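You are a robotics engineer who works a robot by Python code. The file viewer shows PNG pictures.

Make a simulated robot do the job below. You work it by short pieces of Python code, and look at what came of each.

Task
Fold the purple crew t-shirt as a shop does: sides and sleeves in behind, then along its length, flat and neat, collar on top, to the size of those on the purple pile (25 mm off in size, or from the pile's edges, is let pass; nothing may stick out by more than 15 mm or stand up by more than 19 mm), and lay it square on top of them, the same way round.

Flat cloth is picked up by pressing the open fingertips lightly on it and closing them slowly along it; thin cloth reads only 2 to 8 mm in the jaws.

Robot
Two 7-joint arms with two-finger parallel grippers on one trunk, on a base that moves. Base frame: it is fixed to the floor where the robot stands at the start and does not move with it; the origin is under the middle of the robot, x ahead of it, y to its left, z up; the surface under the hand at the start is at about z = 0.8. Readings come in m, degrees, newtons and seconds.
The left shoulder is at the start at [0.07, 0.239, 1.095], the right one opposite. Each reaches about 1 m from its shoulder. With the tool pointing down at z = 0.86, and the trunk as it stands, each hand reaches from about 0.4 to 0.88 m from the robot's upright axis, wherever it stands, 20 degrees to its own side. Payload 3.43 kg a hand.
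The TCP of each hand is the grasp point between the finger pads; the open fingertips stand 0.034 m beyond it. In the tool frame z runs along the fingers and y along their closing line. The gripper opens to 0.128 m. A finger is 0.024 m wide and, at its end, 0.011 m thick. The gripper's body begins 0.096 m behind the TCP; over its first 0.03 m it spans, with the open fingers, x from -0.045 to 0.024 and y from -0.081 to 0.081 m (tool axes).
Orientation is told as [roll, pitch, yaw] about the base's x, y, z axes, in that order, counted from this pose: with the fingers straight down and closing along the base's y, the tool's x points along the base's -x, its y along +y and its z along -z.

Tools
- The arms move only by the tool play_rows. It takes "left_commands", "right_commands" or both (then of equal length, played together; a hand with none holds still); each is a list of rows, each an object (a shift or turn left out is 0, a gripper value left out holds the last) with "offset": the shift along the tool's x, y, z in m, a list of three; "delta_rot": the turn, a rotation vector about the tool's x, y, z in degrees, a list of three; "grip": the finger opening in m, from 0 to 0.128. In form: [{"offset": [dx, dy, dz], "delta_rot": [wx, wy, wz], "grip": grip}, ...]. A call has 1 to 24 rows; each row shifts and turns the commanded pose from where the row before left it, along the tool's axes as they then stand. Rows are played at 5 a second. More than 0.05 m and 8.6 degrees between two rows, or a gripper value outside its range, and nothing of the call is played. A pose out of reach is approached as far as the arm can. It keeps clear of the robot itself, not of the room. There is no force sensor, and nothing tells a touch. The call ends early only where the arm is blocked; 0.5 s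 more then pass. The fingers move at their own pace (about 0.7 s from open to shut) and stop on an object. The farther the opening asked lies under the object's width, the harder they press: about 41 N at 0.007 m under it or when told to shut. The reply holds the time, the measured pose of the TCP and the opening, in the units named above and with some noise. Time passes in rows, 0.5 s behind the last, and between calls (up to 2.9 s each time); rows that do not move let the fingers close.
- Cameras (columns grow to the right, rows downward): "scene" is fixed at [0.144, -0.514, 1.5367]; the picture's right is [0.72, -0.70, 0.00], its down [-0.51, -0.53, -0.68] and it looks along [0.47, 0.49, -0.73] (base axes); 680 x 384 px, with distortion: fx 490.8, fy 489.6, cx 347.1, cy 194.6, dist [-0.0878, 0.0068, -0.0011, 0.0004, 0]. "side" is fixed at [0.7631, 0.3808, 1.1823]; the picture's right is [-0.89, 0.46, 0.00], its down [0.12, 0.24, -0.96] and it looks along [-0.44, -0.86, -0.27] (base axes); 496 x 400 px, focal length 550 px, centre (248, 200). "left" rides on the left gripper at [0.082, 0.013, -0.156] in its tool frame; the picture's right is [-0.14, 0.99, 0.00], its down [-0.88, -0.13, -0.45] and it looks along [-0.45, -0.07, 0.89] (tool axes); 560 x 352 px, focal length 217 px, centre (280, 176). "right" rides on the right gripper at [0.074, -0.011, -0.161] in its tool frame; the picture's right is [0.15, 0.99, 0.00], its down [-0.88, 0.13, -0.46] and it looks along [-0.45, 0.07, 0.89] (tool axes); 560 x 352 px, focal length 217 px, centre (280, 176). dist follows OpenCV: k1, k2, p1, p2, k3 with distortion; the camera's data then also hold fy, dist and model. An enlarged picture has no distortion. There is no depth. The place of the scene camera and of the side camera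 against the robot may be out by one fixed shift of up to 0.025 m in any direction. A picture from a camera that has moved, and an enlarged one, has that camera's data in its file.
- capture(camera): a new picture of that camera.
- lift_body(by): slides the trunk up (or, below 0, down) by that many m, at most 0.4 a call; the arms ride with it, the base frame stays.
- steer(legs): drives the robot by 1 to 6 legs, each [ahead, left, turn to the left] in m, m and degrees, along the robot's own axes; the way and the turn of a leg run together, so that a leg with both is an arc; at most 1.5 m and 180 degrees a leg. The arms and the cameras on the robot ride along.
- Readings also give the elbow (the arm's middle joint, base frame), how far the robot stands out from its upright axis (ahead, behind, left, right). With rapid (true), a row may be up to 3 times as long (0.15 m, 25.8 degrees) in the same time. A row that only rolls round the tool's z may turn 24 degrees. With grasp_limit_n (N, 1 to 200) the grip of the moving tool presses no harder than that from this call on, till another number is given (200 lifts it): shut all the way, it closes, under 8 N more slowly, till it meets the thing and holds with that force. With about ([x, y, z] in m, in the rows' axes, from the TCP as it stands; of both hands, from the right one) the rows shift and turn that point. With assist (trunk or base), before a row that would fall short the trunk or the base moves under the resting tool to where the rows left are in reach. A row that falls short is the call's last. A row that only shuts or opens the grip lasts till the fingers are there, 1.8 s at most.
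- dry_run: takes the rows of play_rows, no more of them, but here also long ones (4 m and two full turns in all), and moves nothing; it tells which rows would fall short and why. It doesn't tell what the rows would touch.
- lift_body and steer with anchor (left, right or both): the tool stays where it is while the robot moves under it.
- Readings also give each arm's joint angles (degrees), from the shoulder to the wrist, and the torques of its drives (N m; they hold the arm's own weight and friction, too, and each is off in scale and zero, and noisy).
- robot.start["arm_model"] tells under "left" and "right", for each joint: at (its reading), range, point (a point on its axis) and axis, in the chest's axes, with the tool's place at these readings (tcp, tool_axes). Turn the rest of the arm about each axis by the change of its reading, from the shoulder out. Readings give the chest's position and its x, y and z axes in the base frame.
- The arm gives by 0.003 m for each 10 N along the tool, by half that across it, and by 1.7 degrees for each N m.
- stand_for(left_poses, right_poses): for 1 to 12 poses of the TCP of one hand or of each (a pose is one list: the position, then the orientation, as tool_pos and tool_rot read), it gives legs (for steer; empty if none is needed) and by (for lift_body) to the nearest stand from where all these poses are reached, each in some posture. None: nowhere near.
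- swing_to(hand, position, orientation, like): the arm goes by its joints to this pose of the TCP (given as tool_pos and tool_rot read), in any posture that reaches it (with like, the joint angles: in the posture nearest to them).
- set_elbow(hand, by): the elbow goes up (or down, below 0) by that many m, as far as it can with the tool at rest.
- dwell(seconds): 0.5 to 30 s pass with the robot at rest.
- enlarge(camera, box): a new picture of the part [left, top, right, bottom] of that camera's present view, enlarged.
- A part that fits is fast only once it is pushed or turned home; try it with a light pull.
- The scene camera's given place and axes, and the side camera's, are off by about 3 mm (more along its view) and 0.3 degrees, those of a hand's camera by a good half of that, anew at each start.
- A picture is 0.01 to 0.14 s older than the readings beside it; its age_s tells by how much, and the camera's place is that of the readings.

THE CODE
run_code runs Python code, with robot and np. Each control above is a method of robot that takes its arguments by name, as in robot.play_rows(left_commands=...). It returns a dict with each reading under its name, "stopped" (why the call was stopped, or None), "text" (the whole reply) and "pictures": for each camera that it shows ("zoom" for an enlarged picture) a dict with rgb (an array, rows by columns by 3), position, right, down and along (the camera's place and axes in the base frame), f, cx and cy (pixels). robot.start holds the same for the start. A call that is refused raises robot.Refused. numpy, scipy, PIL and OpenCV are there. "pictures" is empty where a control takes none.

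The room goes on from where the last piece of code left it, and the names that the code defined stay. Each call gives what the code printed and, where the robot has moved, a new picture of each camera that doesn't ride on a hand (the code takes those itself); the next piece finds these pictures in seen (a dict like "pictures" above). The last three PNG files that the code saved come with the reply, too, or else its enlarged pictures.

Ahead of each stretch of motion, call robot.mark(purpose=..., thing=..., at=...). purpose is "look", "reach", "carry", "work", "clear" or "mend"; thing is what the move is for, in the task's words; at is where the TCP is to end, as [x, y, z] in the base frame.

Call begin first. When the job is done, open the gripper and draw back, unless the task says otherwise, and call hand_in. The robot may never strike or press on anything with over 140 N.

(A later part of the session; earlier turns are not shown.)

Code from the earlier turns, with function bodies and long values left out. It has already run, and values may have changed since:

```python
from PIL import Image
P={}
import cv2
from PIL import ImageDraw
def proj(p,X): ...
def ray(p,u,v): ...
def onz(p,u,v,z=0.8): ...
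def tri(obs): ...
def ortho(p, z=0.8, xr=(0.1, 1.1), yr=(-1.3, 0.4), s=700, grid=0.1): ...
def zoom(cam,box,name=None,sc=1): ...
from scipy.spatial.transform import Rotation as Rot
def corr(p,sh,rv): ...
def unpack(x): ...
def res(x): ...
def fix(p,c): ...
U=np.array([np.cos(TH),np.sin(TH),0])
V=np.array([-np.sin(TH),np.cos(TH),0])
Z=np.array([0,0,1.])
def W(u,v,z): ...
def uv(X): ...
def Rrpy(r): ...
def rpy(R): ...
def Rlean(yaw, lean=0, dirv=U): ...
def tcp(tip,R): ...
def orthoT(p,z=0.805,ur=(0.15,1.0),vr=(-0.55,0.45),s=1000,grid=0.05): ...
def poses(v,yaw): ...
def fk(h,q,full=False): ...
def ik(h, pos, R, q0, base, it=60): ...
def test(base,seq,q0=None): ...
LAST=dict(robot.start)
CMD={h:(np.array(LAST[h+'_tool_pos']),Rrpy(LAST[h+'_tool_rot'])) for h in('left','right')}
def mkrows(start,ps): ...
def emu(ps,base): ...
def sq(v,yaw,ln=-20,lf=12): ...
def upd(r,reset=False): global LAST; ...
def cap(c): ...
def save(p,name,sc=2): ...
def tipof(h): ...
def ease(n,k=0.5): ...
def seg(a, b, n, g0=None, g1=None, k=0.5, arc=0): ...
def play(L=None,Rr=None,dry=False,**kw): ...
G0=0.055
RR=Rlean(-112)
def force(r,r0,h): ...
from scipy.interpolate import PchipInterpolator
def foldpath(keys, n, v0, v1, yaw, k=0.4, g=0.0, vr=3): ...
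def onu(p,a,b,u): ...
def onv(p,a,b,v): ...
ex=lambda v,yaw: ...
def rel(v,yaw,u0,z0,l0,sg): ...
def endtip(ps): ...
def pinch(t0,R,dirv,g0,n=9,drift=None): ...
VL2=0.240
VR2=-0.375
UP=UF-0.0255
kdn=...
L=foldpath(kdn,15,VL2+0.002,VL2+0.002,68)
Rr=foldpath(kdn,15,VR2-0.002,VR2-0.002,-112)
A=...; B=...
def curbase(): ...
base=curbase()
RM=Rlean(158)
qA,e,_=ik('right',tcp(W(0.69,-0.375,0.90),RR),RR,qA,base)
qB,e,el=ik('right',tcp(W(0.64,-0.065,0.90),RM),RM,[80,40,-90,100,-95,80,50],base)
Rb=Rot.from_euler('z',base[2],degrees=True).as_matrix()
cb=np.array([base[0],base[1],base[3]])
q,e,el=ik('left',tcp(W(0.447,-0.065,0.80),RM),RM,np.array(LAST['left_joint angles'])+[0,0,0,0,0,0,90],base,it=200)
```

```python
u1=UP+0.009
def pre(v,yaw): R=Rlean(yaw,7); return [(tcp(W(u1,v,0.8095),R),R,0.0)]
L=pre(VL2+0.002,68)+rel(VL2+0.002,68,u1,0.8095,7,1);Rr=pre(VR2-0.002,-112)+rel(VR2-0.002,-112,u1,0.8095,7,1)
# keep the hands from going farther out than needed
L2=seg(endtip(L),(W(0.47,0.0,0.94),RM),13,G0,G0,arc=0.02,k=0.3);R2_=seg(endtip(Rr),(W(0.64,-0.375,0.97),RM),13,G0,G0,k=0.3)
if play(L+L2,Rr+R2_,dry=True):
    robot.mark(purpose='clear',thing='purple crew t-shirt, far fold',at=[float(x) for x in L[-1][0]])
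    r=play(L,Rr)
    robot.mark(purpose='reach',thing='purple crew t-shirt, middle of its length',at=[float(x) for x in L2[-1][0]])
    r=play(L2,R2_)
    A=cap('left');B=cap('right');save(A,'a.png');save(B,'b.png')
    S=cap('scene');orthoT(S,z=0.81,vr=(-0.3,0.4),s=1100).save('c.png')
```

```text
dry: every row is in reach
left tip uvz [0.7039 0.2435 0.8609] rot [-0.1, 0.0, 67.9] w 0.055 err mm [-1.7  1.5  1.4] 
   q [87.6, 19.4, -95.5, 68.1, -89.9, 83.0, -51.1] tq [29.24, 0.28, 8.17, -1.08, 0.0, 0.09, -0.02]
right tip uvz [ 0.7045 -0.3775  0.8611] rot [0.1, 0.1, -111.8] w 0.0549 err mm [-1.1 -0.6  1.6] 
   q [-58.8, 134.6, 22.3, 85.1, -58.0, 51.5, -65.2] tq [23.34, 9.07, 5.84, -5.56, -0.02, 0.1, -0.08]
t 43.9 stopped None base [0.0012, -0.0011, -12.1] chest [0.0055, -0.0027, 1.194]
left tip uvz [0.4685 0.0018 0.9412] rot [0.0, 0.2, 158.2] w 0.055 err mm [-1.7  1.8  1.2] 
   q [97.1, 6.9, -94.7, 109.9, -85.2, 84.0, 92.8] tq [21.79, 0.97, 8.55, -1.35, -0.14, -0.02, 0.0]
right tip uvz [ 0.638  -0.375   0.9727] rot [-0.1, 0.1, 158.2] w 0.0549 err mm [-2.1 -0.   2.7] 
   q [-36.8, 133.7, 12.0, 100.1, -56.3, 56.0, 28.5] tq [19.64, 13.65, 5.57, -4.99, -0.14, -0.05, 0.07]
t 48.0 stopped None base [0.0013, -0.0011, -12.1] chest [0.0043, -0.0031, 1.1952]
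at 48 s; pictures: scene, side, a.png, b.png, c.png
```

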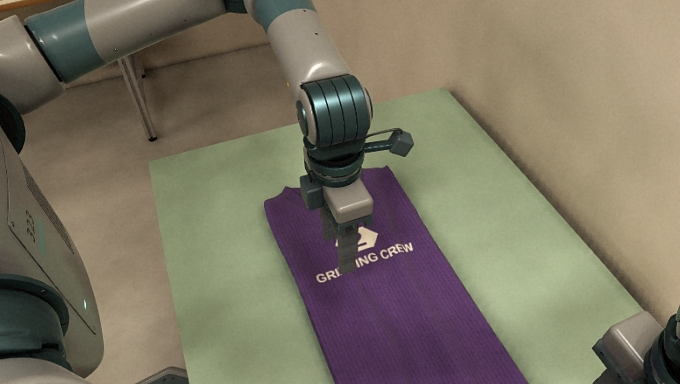

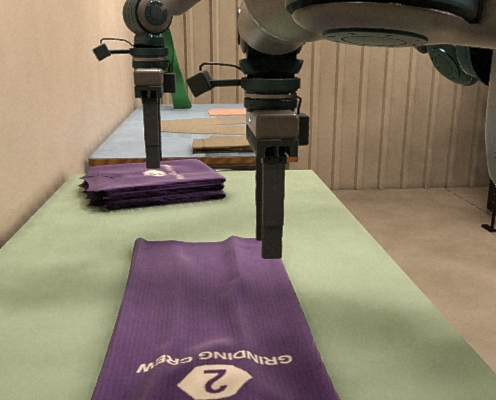

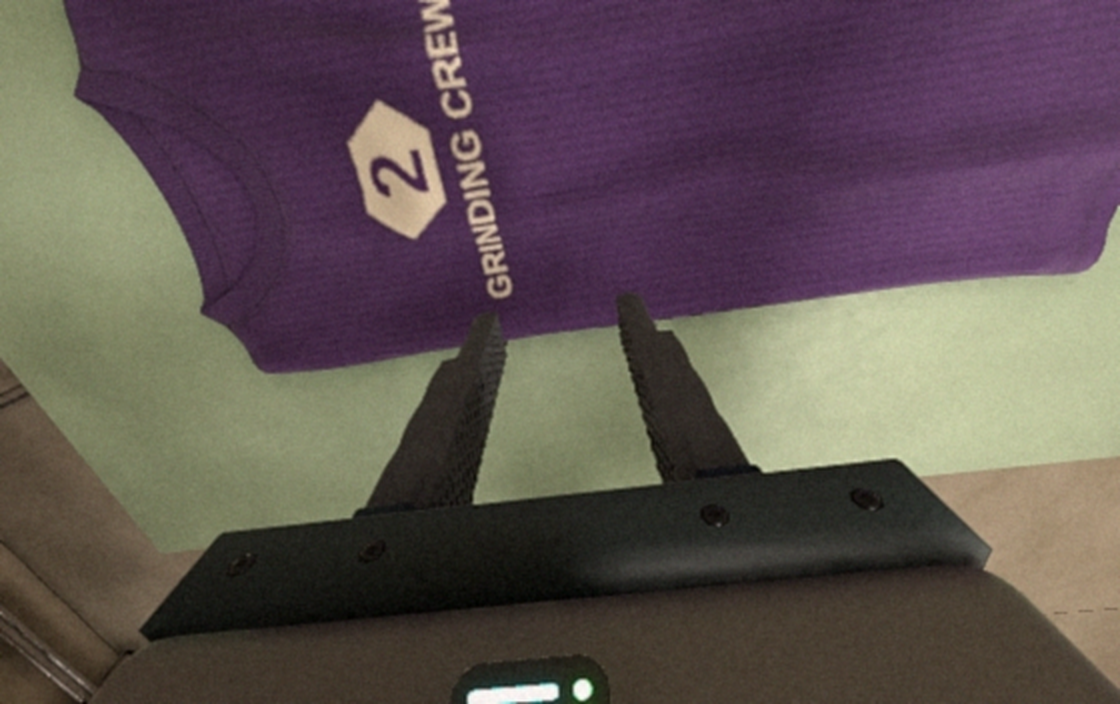

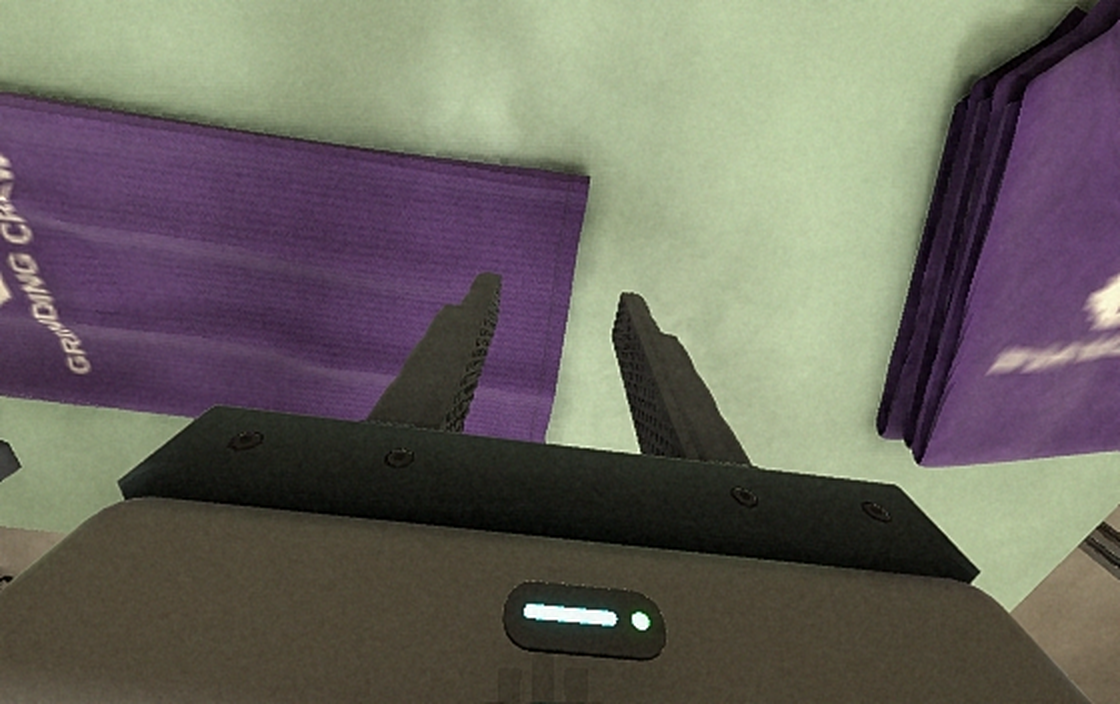

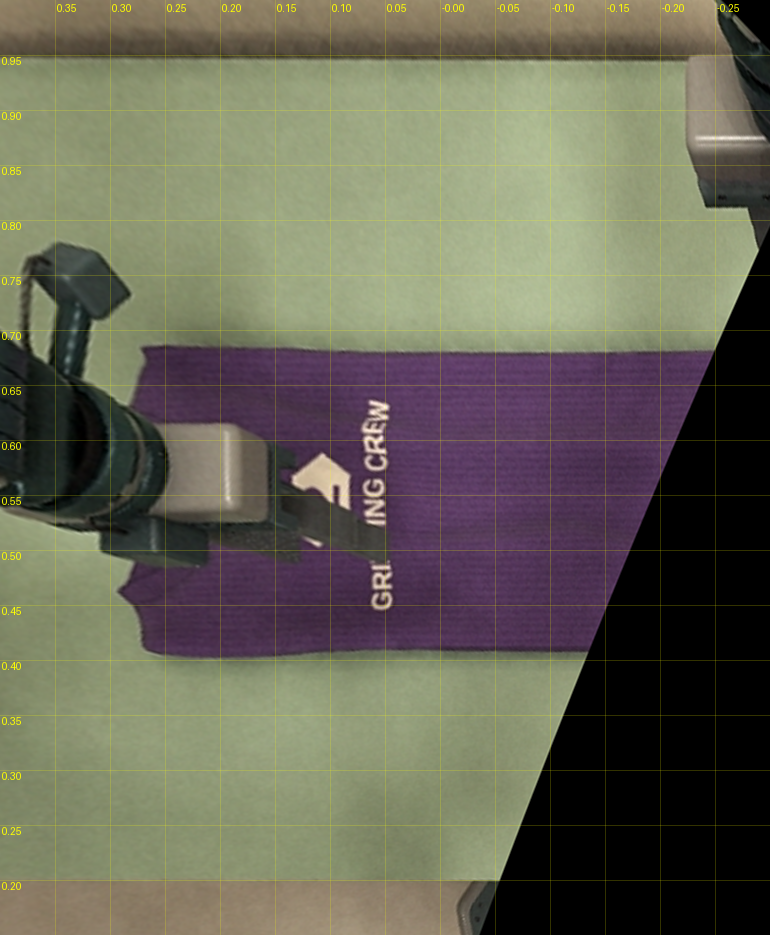

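```python
orthoT(A,z=0.812,ur=(0.35,0.75),vr=(-0.45,0.35),s=1400).save('a.png')
orthoT(B,z=0.81,ur=(0.35,0.75),vr=(-0.45,0.35),s=1400).save('b.png')
Z2=fix(zoom('side',[85,215,345,400],'c.png',2.2),'side')
```

```text
at 48 s; pictures: a.png, b.png, c.png
```

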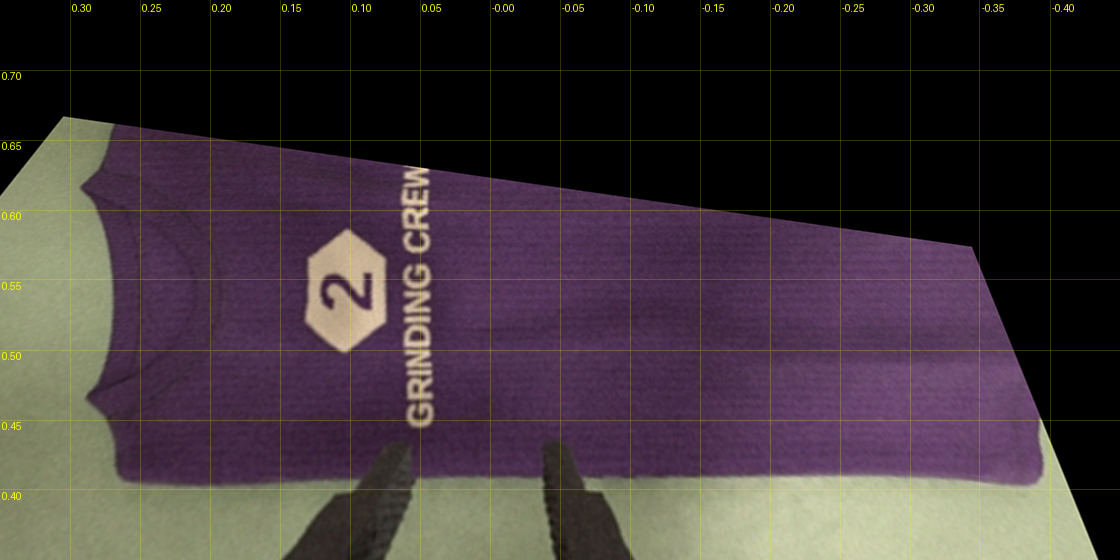

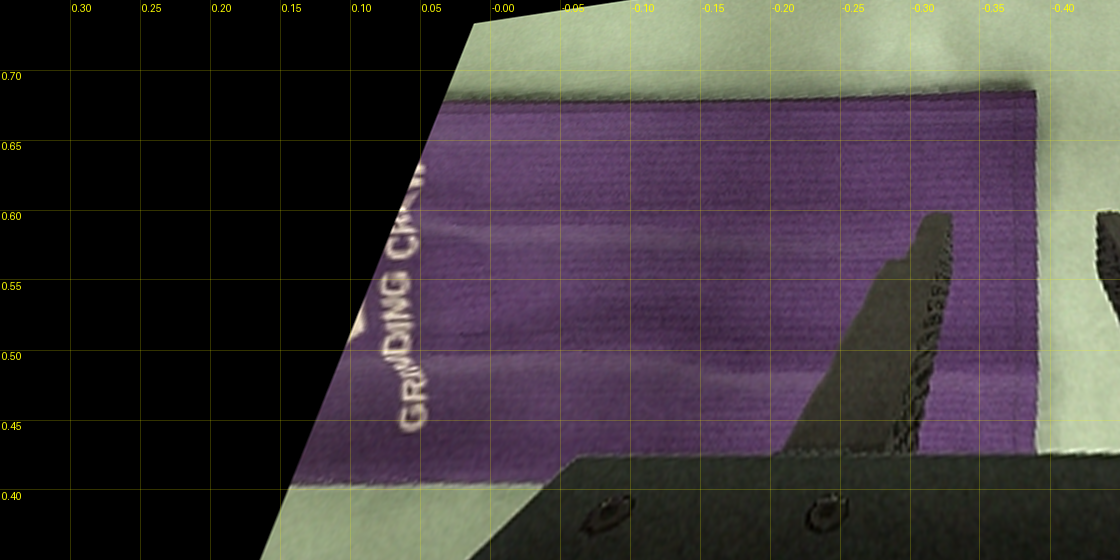

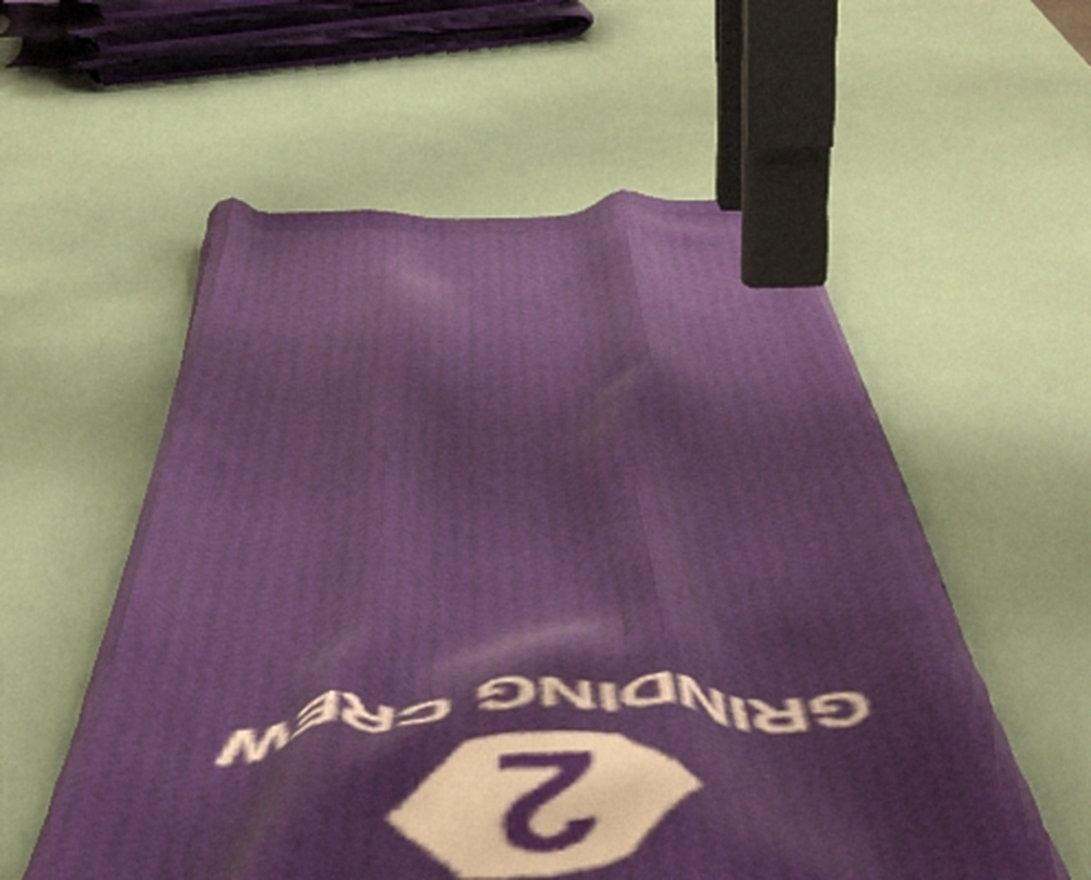

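```python
base=curbase()
tgt=tcp(W(0.64,-0.17,0.96),RM)
qB,e,el=ik('right',tgt,RM,[85,45,-90,100,-90,85,55],base);print(qB.round(),e,uv(el))
robot.mark(purpose='reach',thing='purple crew t-shirt, middle of its length',at=[float(x) for x in tgt])
try:
    r=robot.swing_to(hand='right',position=[float(x) for x in tgt],orientation=[0,0,158.0],like=[float(x) for x in qB])
    CMD['right']=(tgt,RM); upd(r); print(r['text'][:300])
except robot.Refused as ex: print('refused',ex)
```

```text
[ 96.  48. -94. 103. -85.  89.  65.] 2.0022492170776048e-16 [ 0.46748746 -0.46081756  1.23053742]
left tip uvz [0.4685 0.0018 0.9412] rot [0.0, 0.2, 158.2] w 0.055 err mm [-1.7  1.8  1.2] 
   q [97.4, 6.8, -94.7, 109.9, -84.8, 84.0, 92.9] tq [21.76, 2.04, 8.32, -1.63, -0.26, 0.01, -0.04]
right tip uvz [ 0.6396 -0.17    0.9603] rot [-0.1, 0.1, 157.9] w 0.0549 err mm [-0.4 -0.1  0.3] 
   q [96.0, 47.9, -92.3, 103.8, -85.8, 91.0, 65.8] tq [23.65, -0.41, 8.51, -1.68, -0.09, -0.07, -0.04]
t 55.5 stopped None base [0.0013, -0.0011, -12.1] chest [0.0048, -0.0028, 1.1927]
t: 55.5
left_tool_pos: [0.4349, -0.1738, 0.9752]
left_tool_rot: [0.0, 0.2, 158.2]
left_width: 0.055
left_joint angles: [97.4, 6.8, -94.7, 109.9, -84.8, 84.0, 92.9]
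left_joint torques: [21.76, 2.04, 8.32, -1.63, -0.26, 0.01, -0.04]
left_elbow: [0.539, 0.147, 1.246]
right_tool_pos: [0.5293, -0.3973, 0
at 55 s; pictures: scene, side
```

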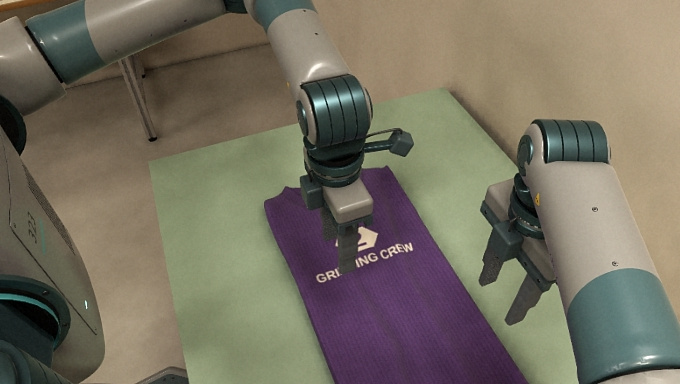

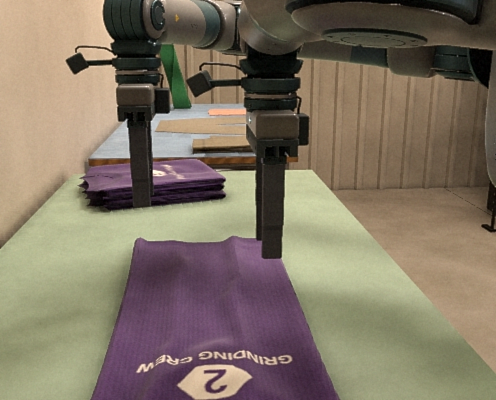

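```python
print(LAST['stands out'])
B2=cap('right');save(B2,'a.png')
Zs=fix(zoom('scene',[60,300,230,384],'b.png',1.6),'scene')
Zd=fix(zoom('side',[250,120,496,300],'c.png',2),'side')
print(uv(onz(Zd,0,0,0)) )
S_=cap('side')
print('side floor pt',uv(onz(S_,487,229,0)), 'wall base',uv(onz(S_,400,188,0)))
for z in(0.2,0.3): print(z,[uv(onz(fix(P['scene'],'scene'),160,371,z)).round(3)],[uv(onz(S,a_,b_,z)).round(3) for a_,b_ in[(135,383),(172,368),(186,372)]])
```

```text
[0.7, 0.3, 0.32, 0.61]
[-0.4084496  -9.64802066  0.        ]
side floor pt [-1.35594019 -2.68676407  0.        ] wall base [-1.16324332 -3.80481197  0.        ]
0.2 [array([0.03, 0.31, 0.2 ])] [array([-0.043,  0.299,  0.2  ]), array([0.064, 0.307, 0.2  ]), array([0.1 , 0.28, 0.2 ])]
0.3 [array([0.051, 0.256, 0.3  ])] [array([-0.017,  0.246,  0.3  ]), array([0.083, 0.253, 0.3  ]), array([0.116, 0.229, 0.3  ])]
at 55 s; pictures: a.png, b.png, c.png
```

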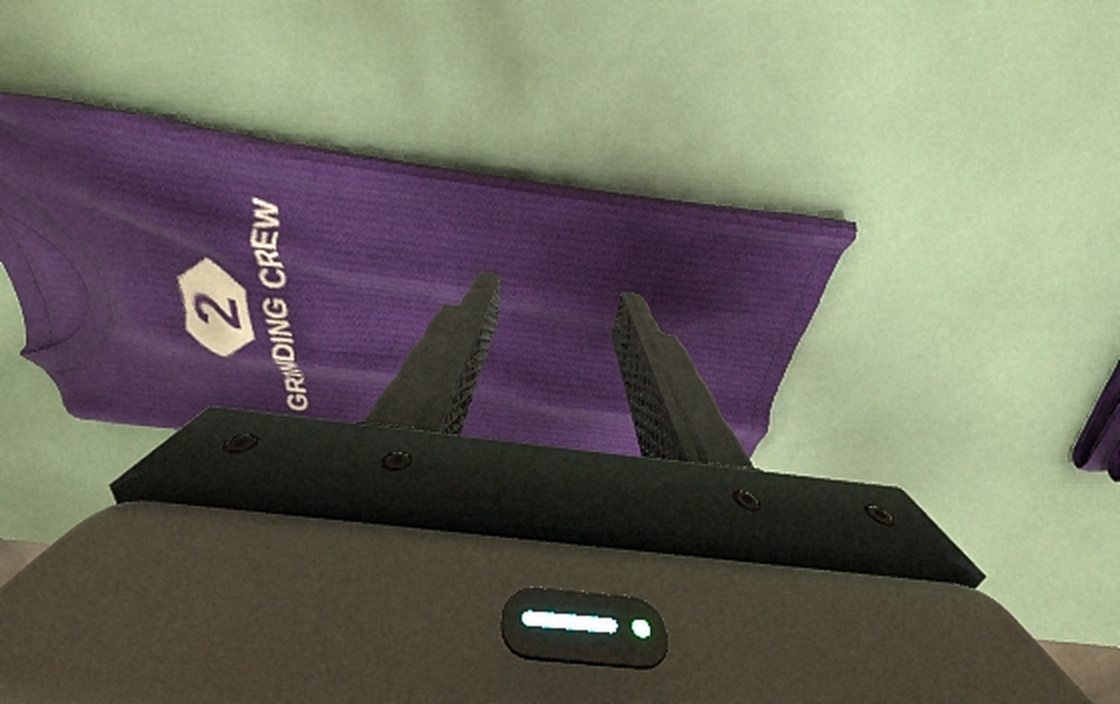

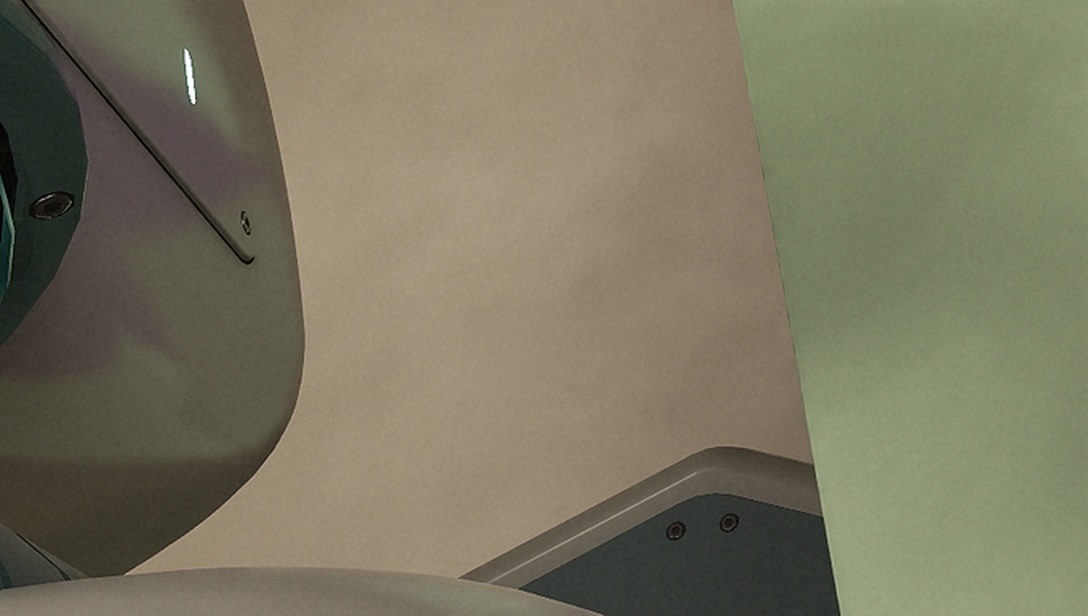

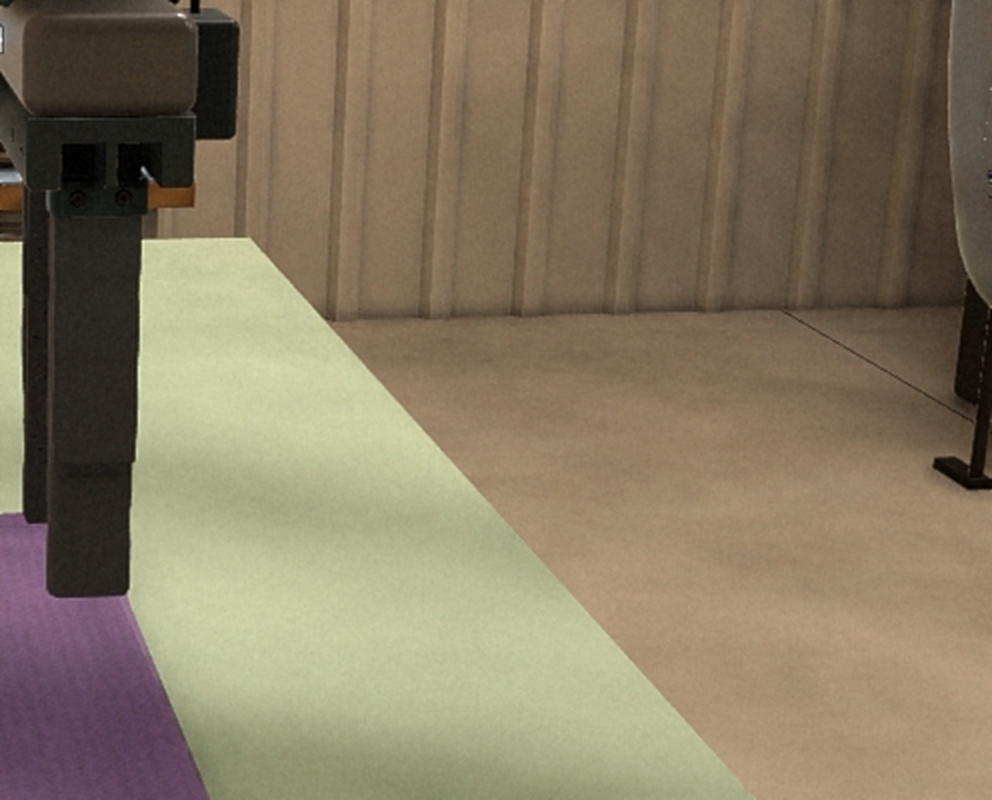

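```python
PH=np.radians(-4.3); E1=np.array([np.cos(PH),np.sin(PH),0]);E2=np.array([-np.sin(PH),np.cos(PH),0]); FP=np.array([0.152,-1.007,0])
VM=-0.068; UL=0.452; UR=0.638; HS=(UR-UL)/2; UC=(UL+UR)/2
def pair(M,ang,lean,hs=HS,g=None):
    # M: midpoint of the tips; ang: heading of the collar side; lean: bodies lean away from the collar side
    d=np.array([np.cos(np.radians(ang)),np.sin(np.radians(ang)),0]); n=np.cross(Z,d)
    R=Rlean(ang+90,lean,-d)
    return (tcp(M+n*hs,R),R,g),(tcp(M-n*hs,R),R,g)
def tochest(ps,new,old):
    Rn=Rot.from_euler('z',new[2],degrees=True).as_matrix();Ro=Rot.from_euler('z',old[2],degrees=True).as_matrix()
    cn=np.array([new[0],new[1],new[3]]);co=np.array([old[0],old[1],old[3]])
    return [(Ro@Rn.T@(q[0]-cn)+co,Ro@Rn.T@q[1],q[2]) for q in ps]
def PP(s,z,t=0): return FP+s*E1+t*E2+z*Z
old=curbase()
for dz0,dz,ub,vb,hd,le in [(0,0,0,-0.62,-30,35),(0,0.12,0,-0.62,-30,35),(0.1,0.1,0,-0.62,-30,35),(0,0.12,0,-0.65,-32,45)]:
    b=W(ub,vb,0); new=(b[0],b[1],hd,old[3]+dz); n0=old[:3]+(old[3]+dz0,)
    a1=[pair(W(UC,VM,0.85),68,0),pair(W(UC,VM,0.80),68,0),pair(W(UC,VM+0.17,1.05),68,0),pair(W(UC,VM+0.17,1.14),68,0)]
    a2=[pair(PP(0.15,1.22,0.1),40,10),pair(PP(0.25,1.22),-4.3,20),pair(PP(0.36,1.19),-4.3,28),pair(PP(0.35,1.14),-4.3,28),pair(PP(0.2,1.0),-4.3,30),pair(PP(0.03,0.88),-4.3,le),pair(PP(-0.04,0.93),-4.3,le-15)]
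    Ls=tochest([p[0] for p in a1],n0,old)+tochest([p[0] for p in a2],new,old); Rs=tochest([p[1] for p in a1],n0,old)+tochest([p[1] for p in a2],new,old)
    print(dz0,dz,ub,vb,hd,le); play(Ls,Rs,dry=True)
```

```text
0 0 0 -0.62 -30 35
dry: right hand would fall short: row 7 (row 7: the arm is stretched; short by 0.011 m and 1.0 degrees; another posture of the arm reaches the last pose; with assist the robot looks for a place from which the rows are in reach)
0 0.12 0 -0.62 -30 35
dry: every row is in reach
0.1 0.1 0 -0.62 -30 35
dry: every row is in reach
0 0.12 0 -0.65 -32 45
dry: every row is in reach
at 55 s; pictures: scene, side
```

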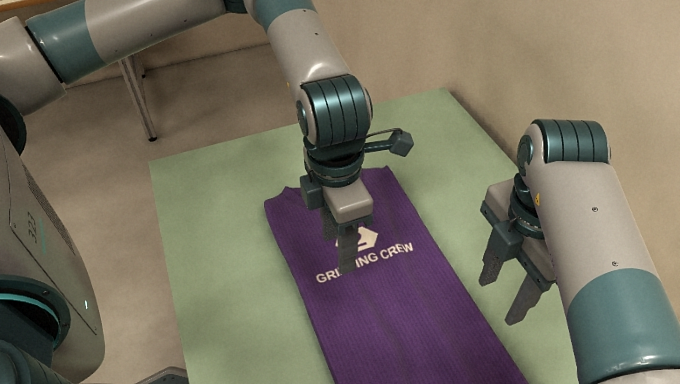

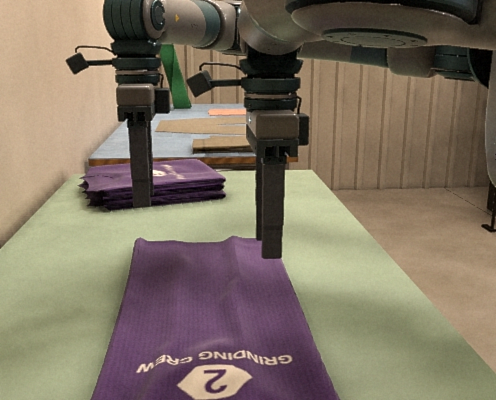

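```python
G1=0.07
OFF={'left':W(0.0015,-0.0016,-0.0013),'right':W(0.0003,0,-0.0002)}
def appr(h,u):
    o=OFF[h]; a=(tipof(h),CMD[h][1]); p1=W(u,VM,0.835)+o; p2=W(u,VM,0.809)+o; p3=W(u,VM,0.8025)+o
    return seg(a,(p1,RM),6,G0,G1,k=0.2,arc=0.01)+seg((p1,RM),(p2,RM),2,G1,G1,k=0)+seg((p2,RM),(p3,RM),1,G1,G1)+pinch(p3,RM,V,G1,n=11,drift=0.031)
L=appr('left',UL);Rr=appr('right',UR);print(len(L))
if play(L,Rr,dry=True):
    robot.mark(purpose='reach',thing='purple crew t-shirt, pinch across the middle of its length',at=[float(x) for x in L[-1][0]])
    r=play(L,Rr)
    A=cap('left');B=cap('right');save(A,'a.png');save(B,'b.png')
    Z2=fix(zoom('side',[85,215,345,400],'c.png',2.2),'side')
```

```text
22
dry: every row is in reach
left tip uvz [ 0.452  -0.0387  0.8047] rot [0.3, -0.1, 158.0] w 0.0086 err mm [-1.4  0.   3.5] 
   q [86.1, 0.4, -104.2, 105.4, -97.9, 77.1, 96.6] tq [19.18, 0.76, 5.15, 0.46, -0.02, 0.45, 0.06]
right tip uvz [ 0.6385 -0.0376  0.8051] rot [0.0, 0.4, 157.9] w 0.0084 err mm [-0.  -0.6  2.8] 
   q [83.2, 30.9, -97.6, 95.5, -97.6, 79.5, 75.6] tq [22.97, -0.57, 6.57, 0.11, 0.09, -0.43, 0.0]
t 65.0 stopped None base [0.0013, -0.0011, -12.1] chest [0.0039, -0.0024, 1.1916]
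at 65 s; pictures: scene, side, a.png, b.png, c.png
```

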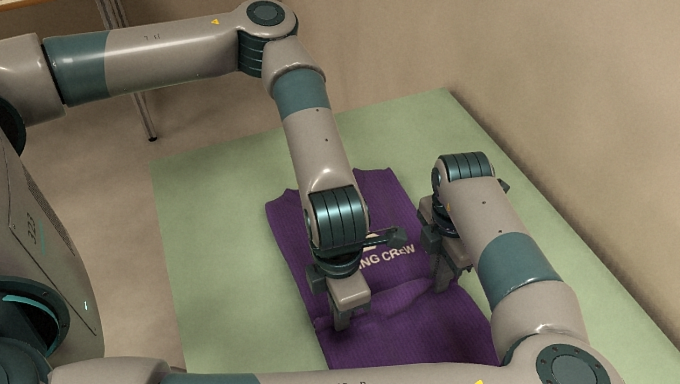

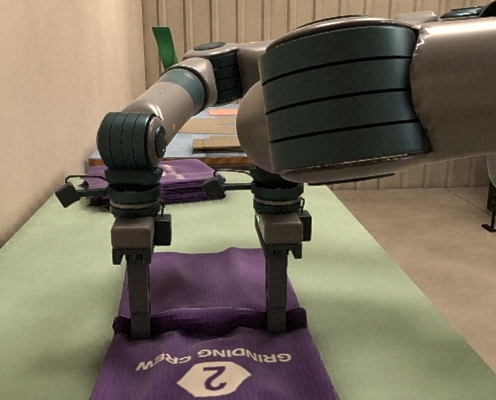

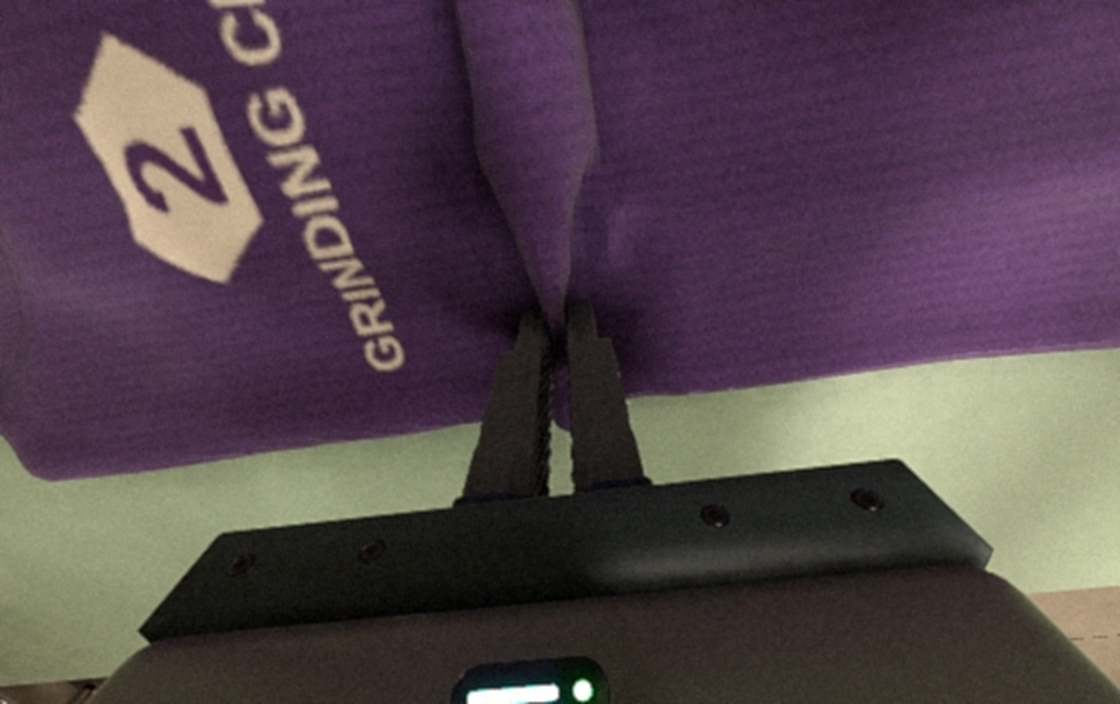

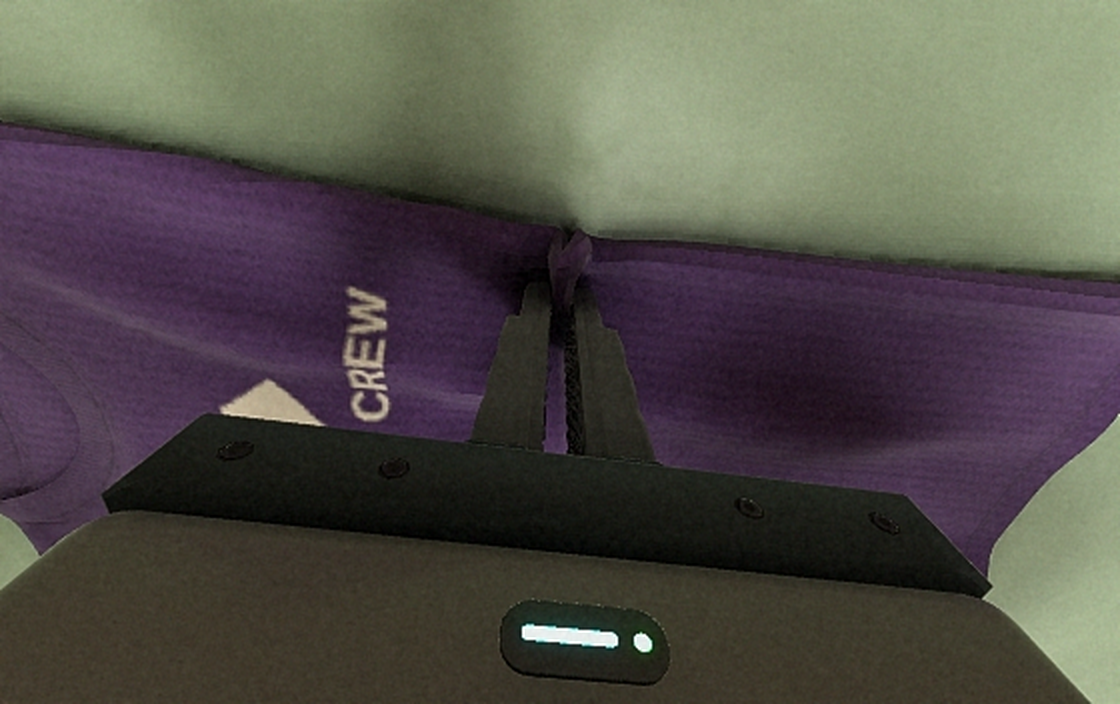

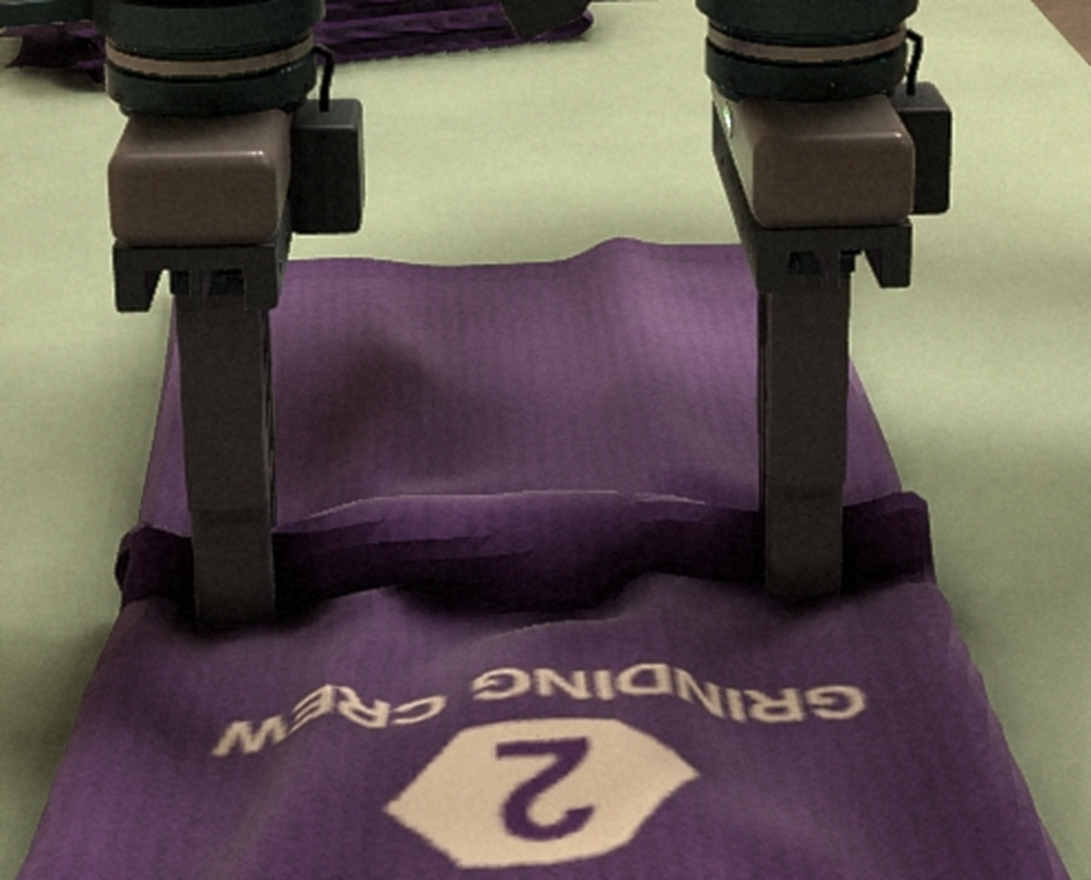

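```python
def pairpath(keys,n,k=0.5,g=0.0,hs=HS+0.0015):
    # keys rows: x,y,z,ang,lean
    K=np.array(keys,float); d=np.linalg.norm(np.diff(K[:,:3],axis=0),axis=1)+0.002*np.abs(np.diff(K[:,3]))+1e-4
    s=np.r_[0,np.cumsum(d)]; s/=s[-1]; f=PchipInterpolator(s,K); L=[];Rr=[]
    for t in ease(n,k):
        x=f(min(t,1)); a,b=pair(x[:3],x[3],x[4],hs,g)
        L.append((a[0]+OFF['left'],a[1],g));Rr.append((b[0]+OFF['right'],b[1],g))
    return L,Rr
keys=[list(W(UC,v,z))+[68,0] for v,z in[(-0.037,0.8025),(-0.03,0.832),(0.02,0.91),(0.085,0.99),(0.122,1.06),(0.125,1.135)]]
L,Rr=pairpath(keys,17)
if play(L,Rr,dry=True):
    robot.mark(purpose='work',thing='purple crew t-shirt: fold it along its length',at=[float(x) for x in L[-1][0]])
    r=play(L,Rr)
    A=cap('left');B=cap('right');save(A,'a.png');save(B,'b.png')
```

```text
dry: every row is in reach
left tip uvz [0.4496 0.1255 1.1342] rot [0.0, -0.2, 158.0] w 0.0081 err mm [-2.3  2.1  0.5] 
   q [113.3, 23.5, -83.4, 113.0, -64.1, 95.8, 82.3] tq [21.13, 0.37, 7.47, -3.74, -0.19, -0.04, -0.01]
right tip uvz [0.64   0.1246 1.1346] rot [0.0, 0.1, 158.0] w 0.0083 err mm [ 0.1 -0.4 -0.2] 
   q [107.7, 8.4, -85.3, 71.0, -75.8, 102.2, 74.7] tq [28.9, 2.31, 7.56, -3.07, -0.08, 0.05, -0.02]
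t 69.7 stopped None base [0.0013, -0.0011, -12.1] chest [0.0056, -0.0009, 1.1949]
at 70 s; pictures: scene, side, a.png, b.png
```

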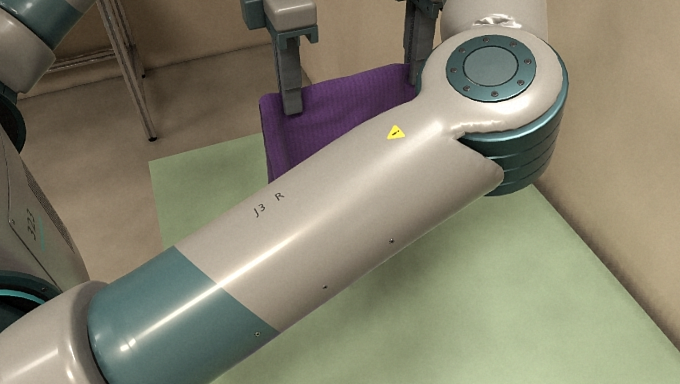

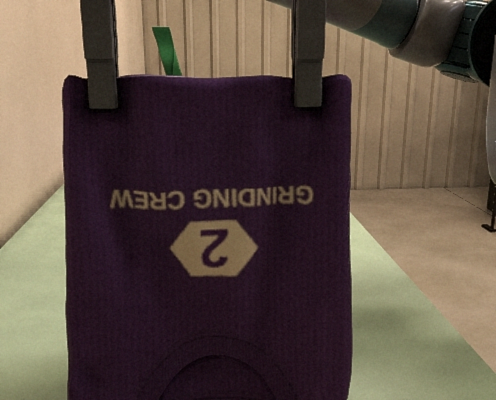

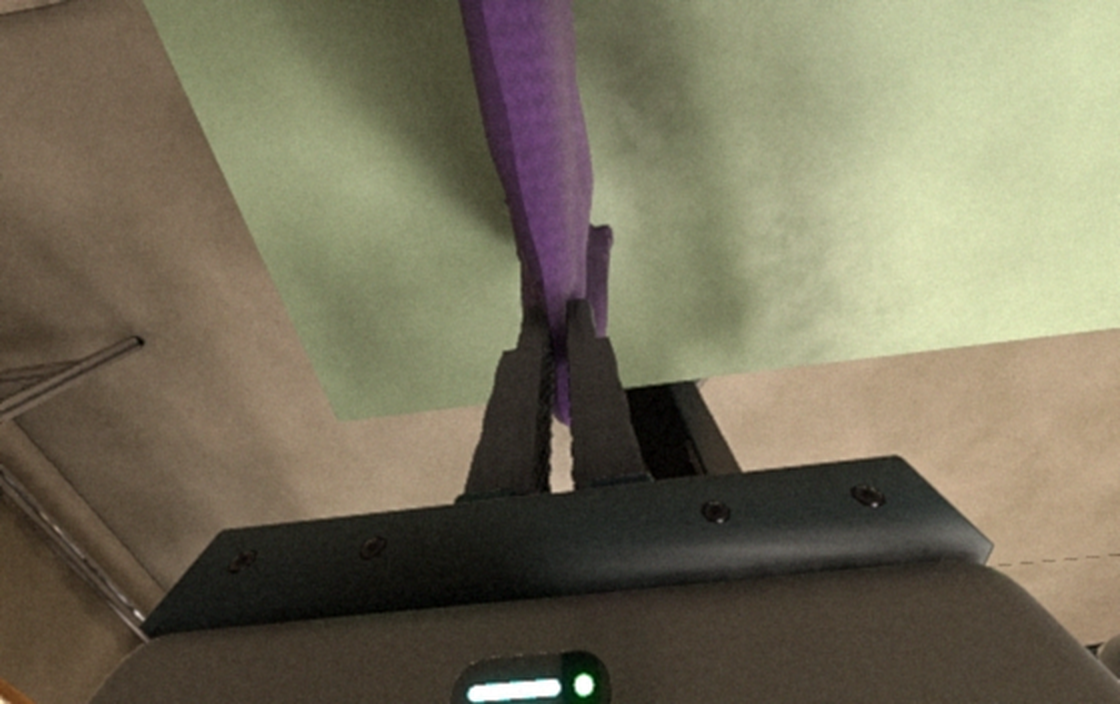

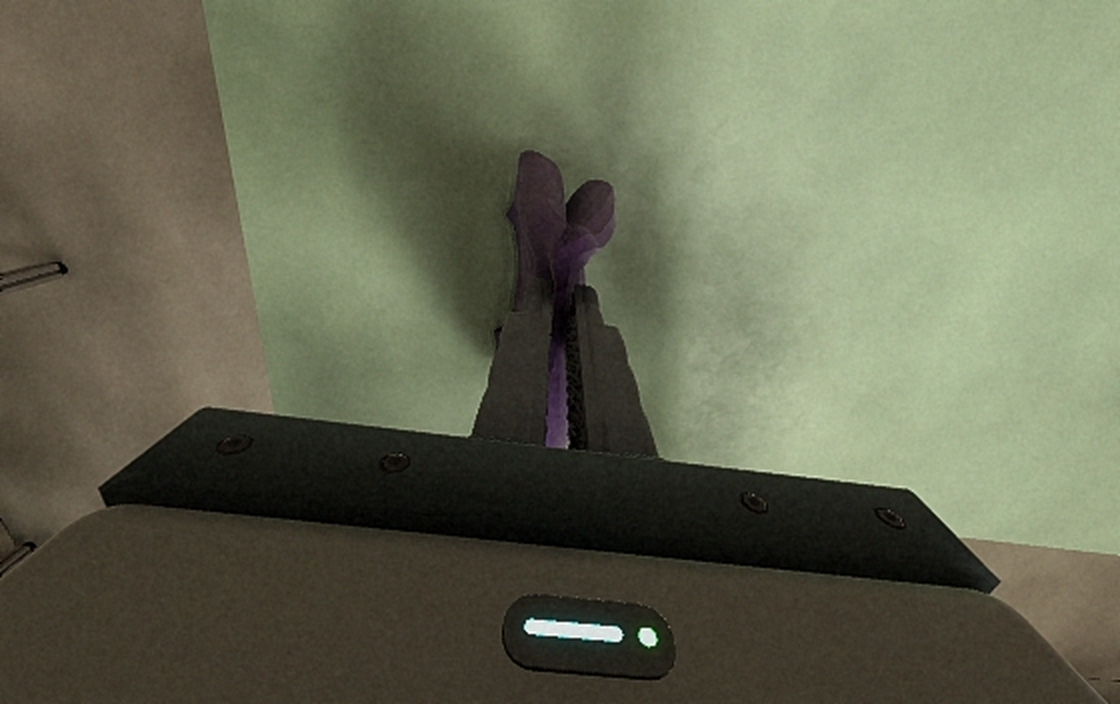

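```python
def ride(r):
    # carry the commanded poses along with the measured change
    for h in('left','right'):
        p=np.array(r[h+'_tool_pos']); CMD[h]=(p+OFF[h],Rrpy(r[h+'_tool_rot']))
    upd(r)
def plane(p,O,ex,ey,xr,yr,s=1500,grid=0.05):
    H=int((yr[1]-yr[0])*s);Wd=int((xr[1]-xr[0])*s)
    ys=yr[1]-(np.arange(H)+.5)/s; xs=xr[0]+(np.arange(Wd)+.5)/s
    X=O+ys[:,None,None]*ey+xs[None,:,None]*ex
    q,d=proj(p,X); q[d<0.02]=-10
    im=Image.fromarray(cv2.remap(p['rgb'],(q[...,0]-.5).astype('f4'),(q[...,1]-.5).astype('f4'),cv2.INTER_CUBIC)); D=ImageDraw.Draw(im,'RGBA')
    for y in np.arange(np.ceil(yr[0]/grid)*grid,yr[1],grid):
        r=(yr[1]-y)*s; D.line([0,r,Wd,r],fill=(255,255,0,60)); D.text((2,r),f'{y:.2f}',fill=(255,255,0,255))
    for x in np.arange(np.ceil(xr[0]/grid)*grid,xr[1],grid):
        c=(x-xr[0])*s; D.line([c,0,c,H],fill=(255,255,0,60)); D.text((c+2,2),f'{x:.2f}',fill=(255,255,0,255))
    return im
robot.mark(purpose='carry',thing='folded purple crew t-shirt',at=[float(x) for x in CMD['left'][0]+0.1*Z])
r=robot.lift_body(by=0.1); ride(r)
D_=cap('side'); g=dict(D_); g['rgb']=(255*(D_['rgb']/255.)**0.6).astype('u1')
plane(g,W(UC,0.138,0),-U,Z,(-0.22,0.22),(0.85,1.3),s=1900).save('a.png')
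B=cap('right');zoom('right',[220,50,340,170],'b.png',2)
```

```text
left tip uvz [0.4506 0.1259 1.2336] rot [0.0, -0.2, 158.0] w 0.0081 err mm [-1.5  1.6  1.3] 
   q [113.9, 23.6, -84.1, 112.9, -63.8, 95.3, 81.9] tq [20.69, 0.59, 8.12, -3.81, -0.03, 0.0, 0.07]
right tip uvz [0.6401 0.125  1.234 ] rot [0.0, 0.0, 158.0] w 0.0083 err mm [-0.3 -0.   0.2] 
   q [107.9, 8.4, -85.5, 71.0, -75.5, 102.1, 74.7] tq [29.67, 1.35, 7.83, -2.52, -0.03, 0.11, -0.03]
t 71.9 stopped None base [0.0013, -0.0011, -12.1] chest [0.0065, -0.0008, 1.2936]
at 73 s; pictures: scene, side, a.png, b.png
```

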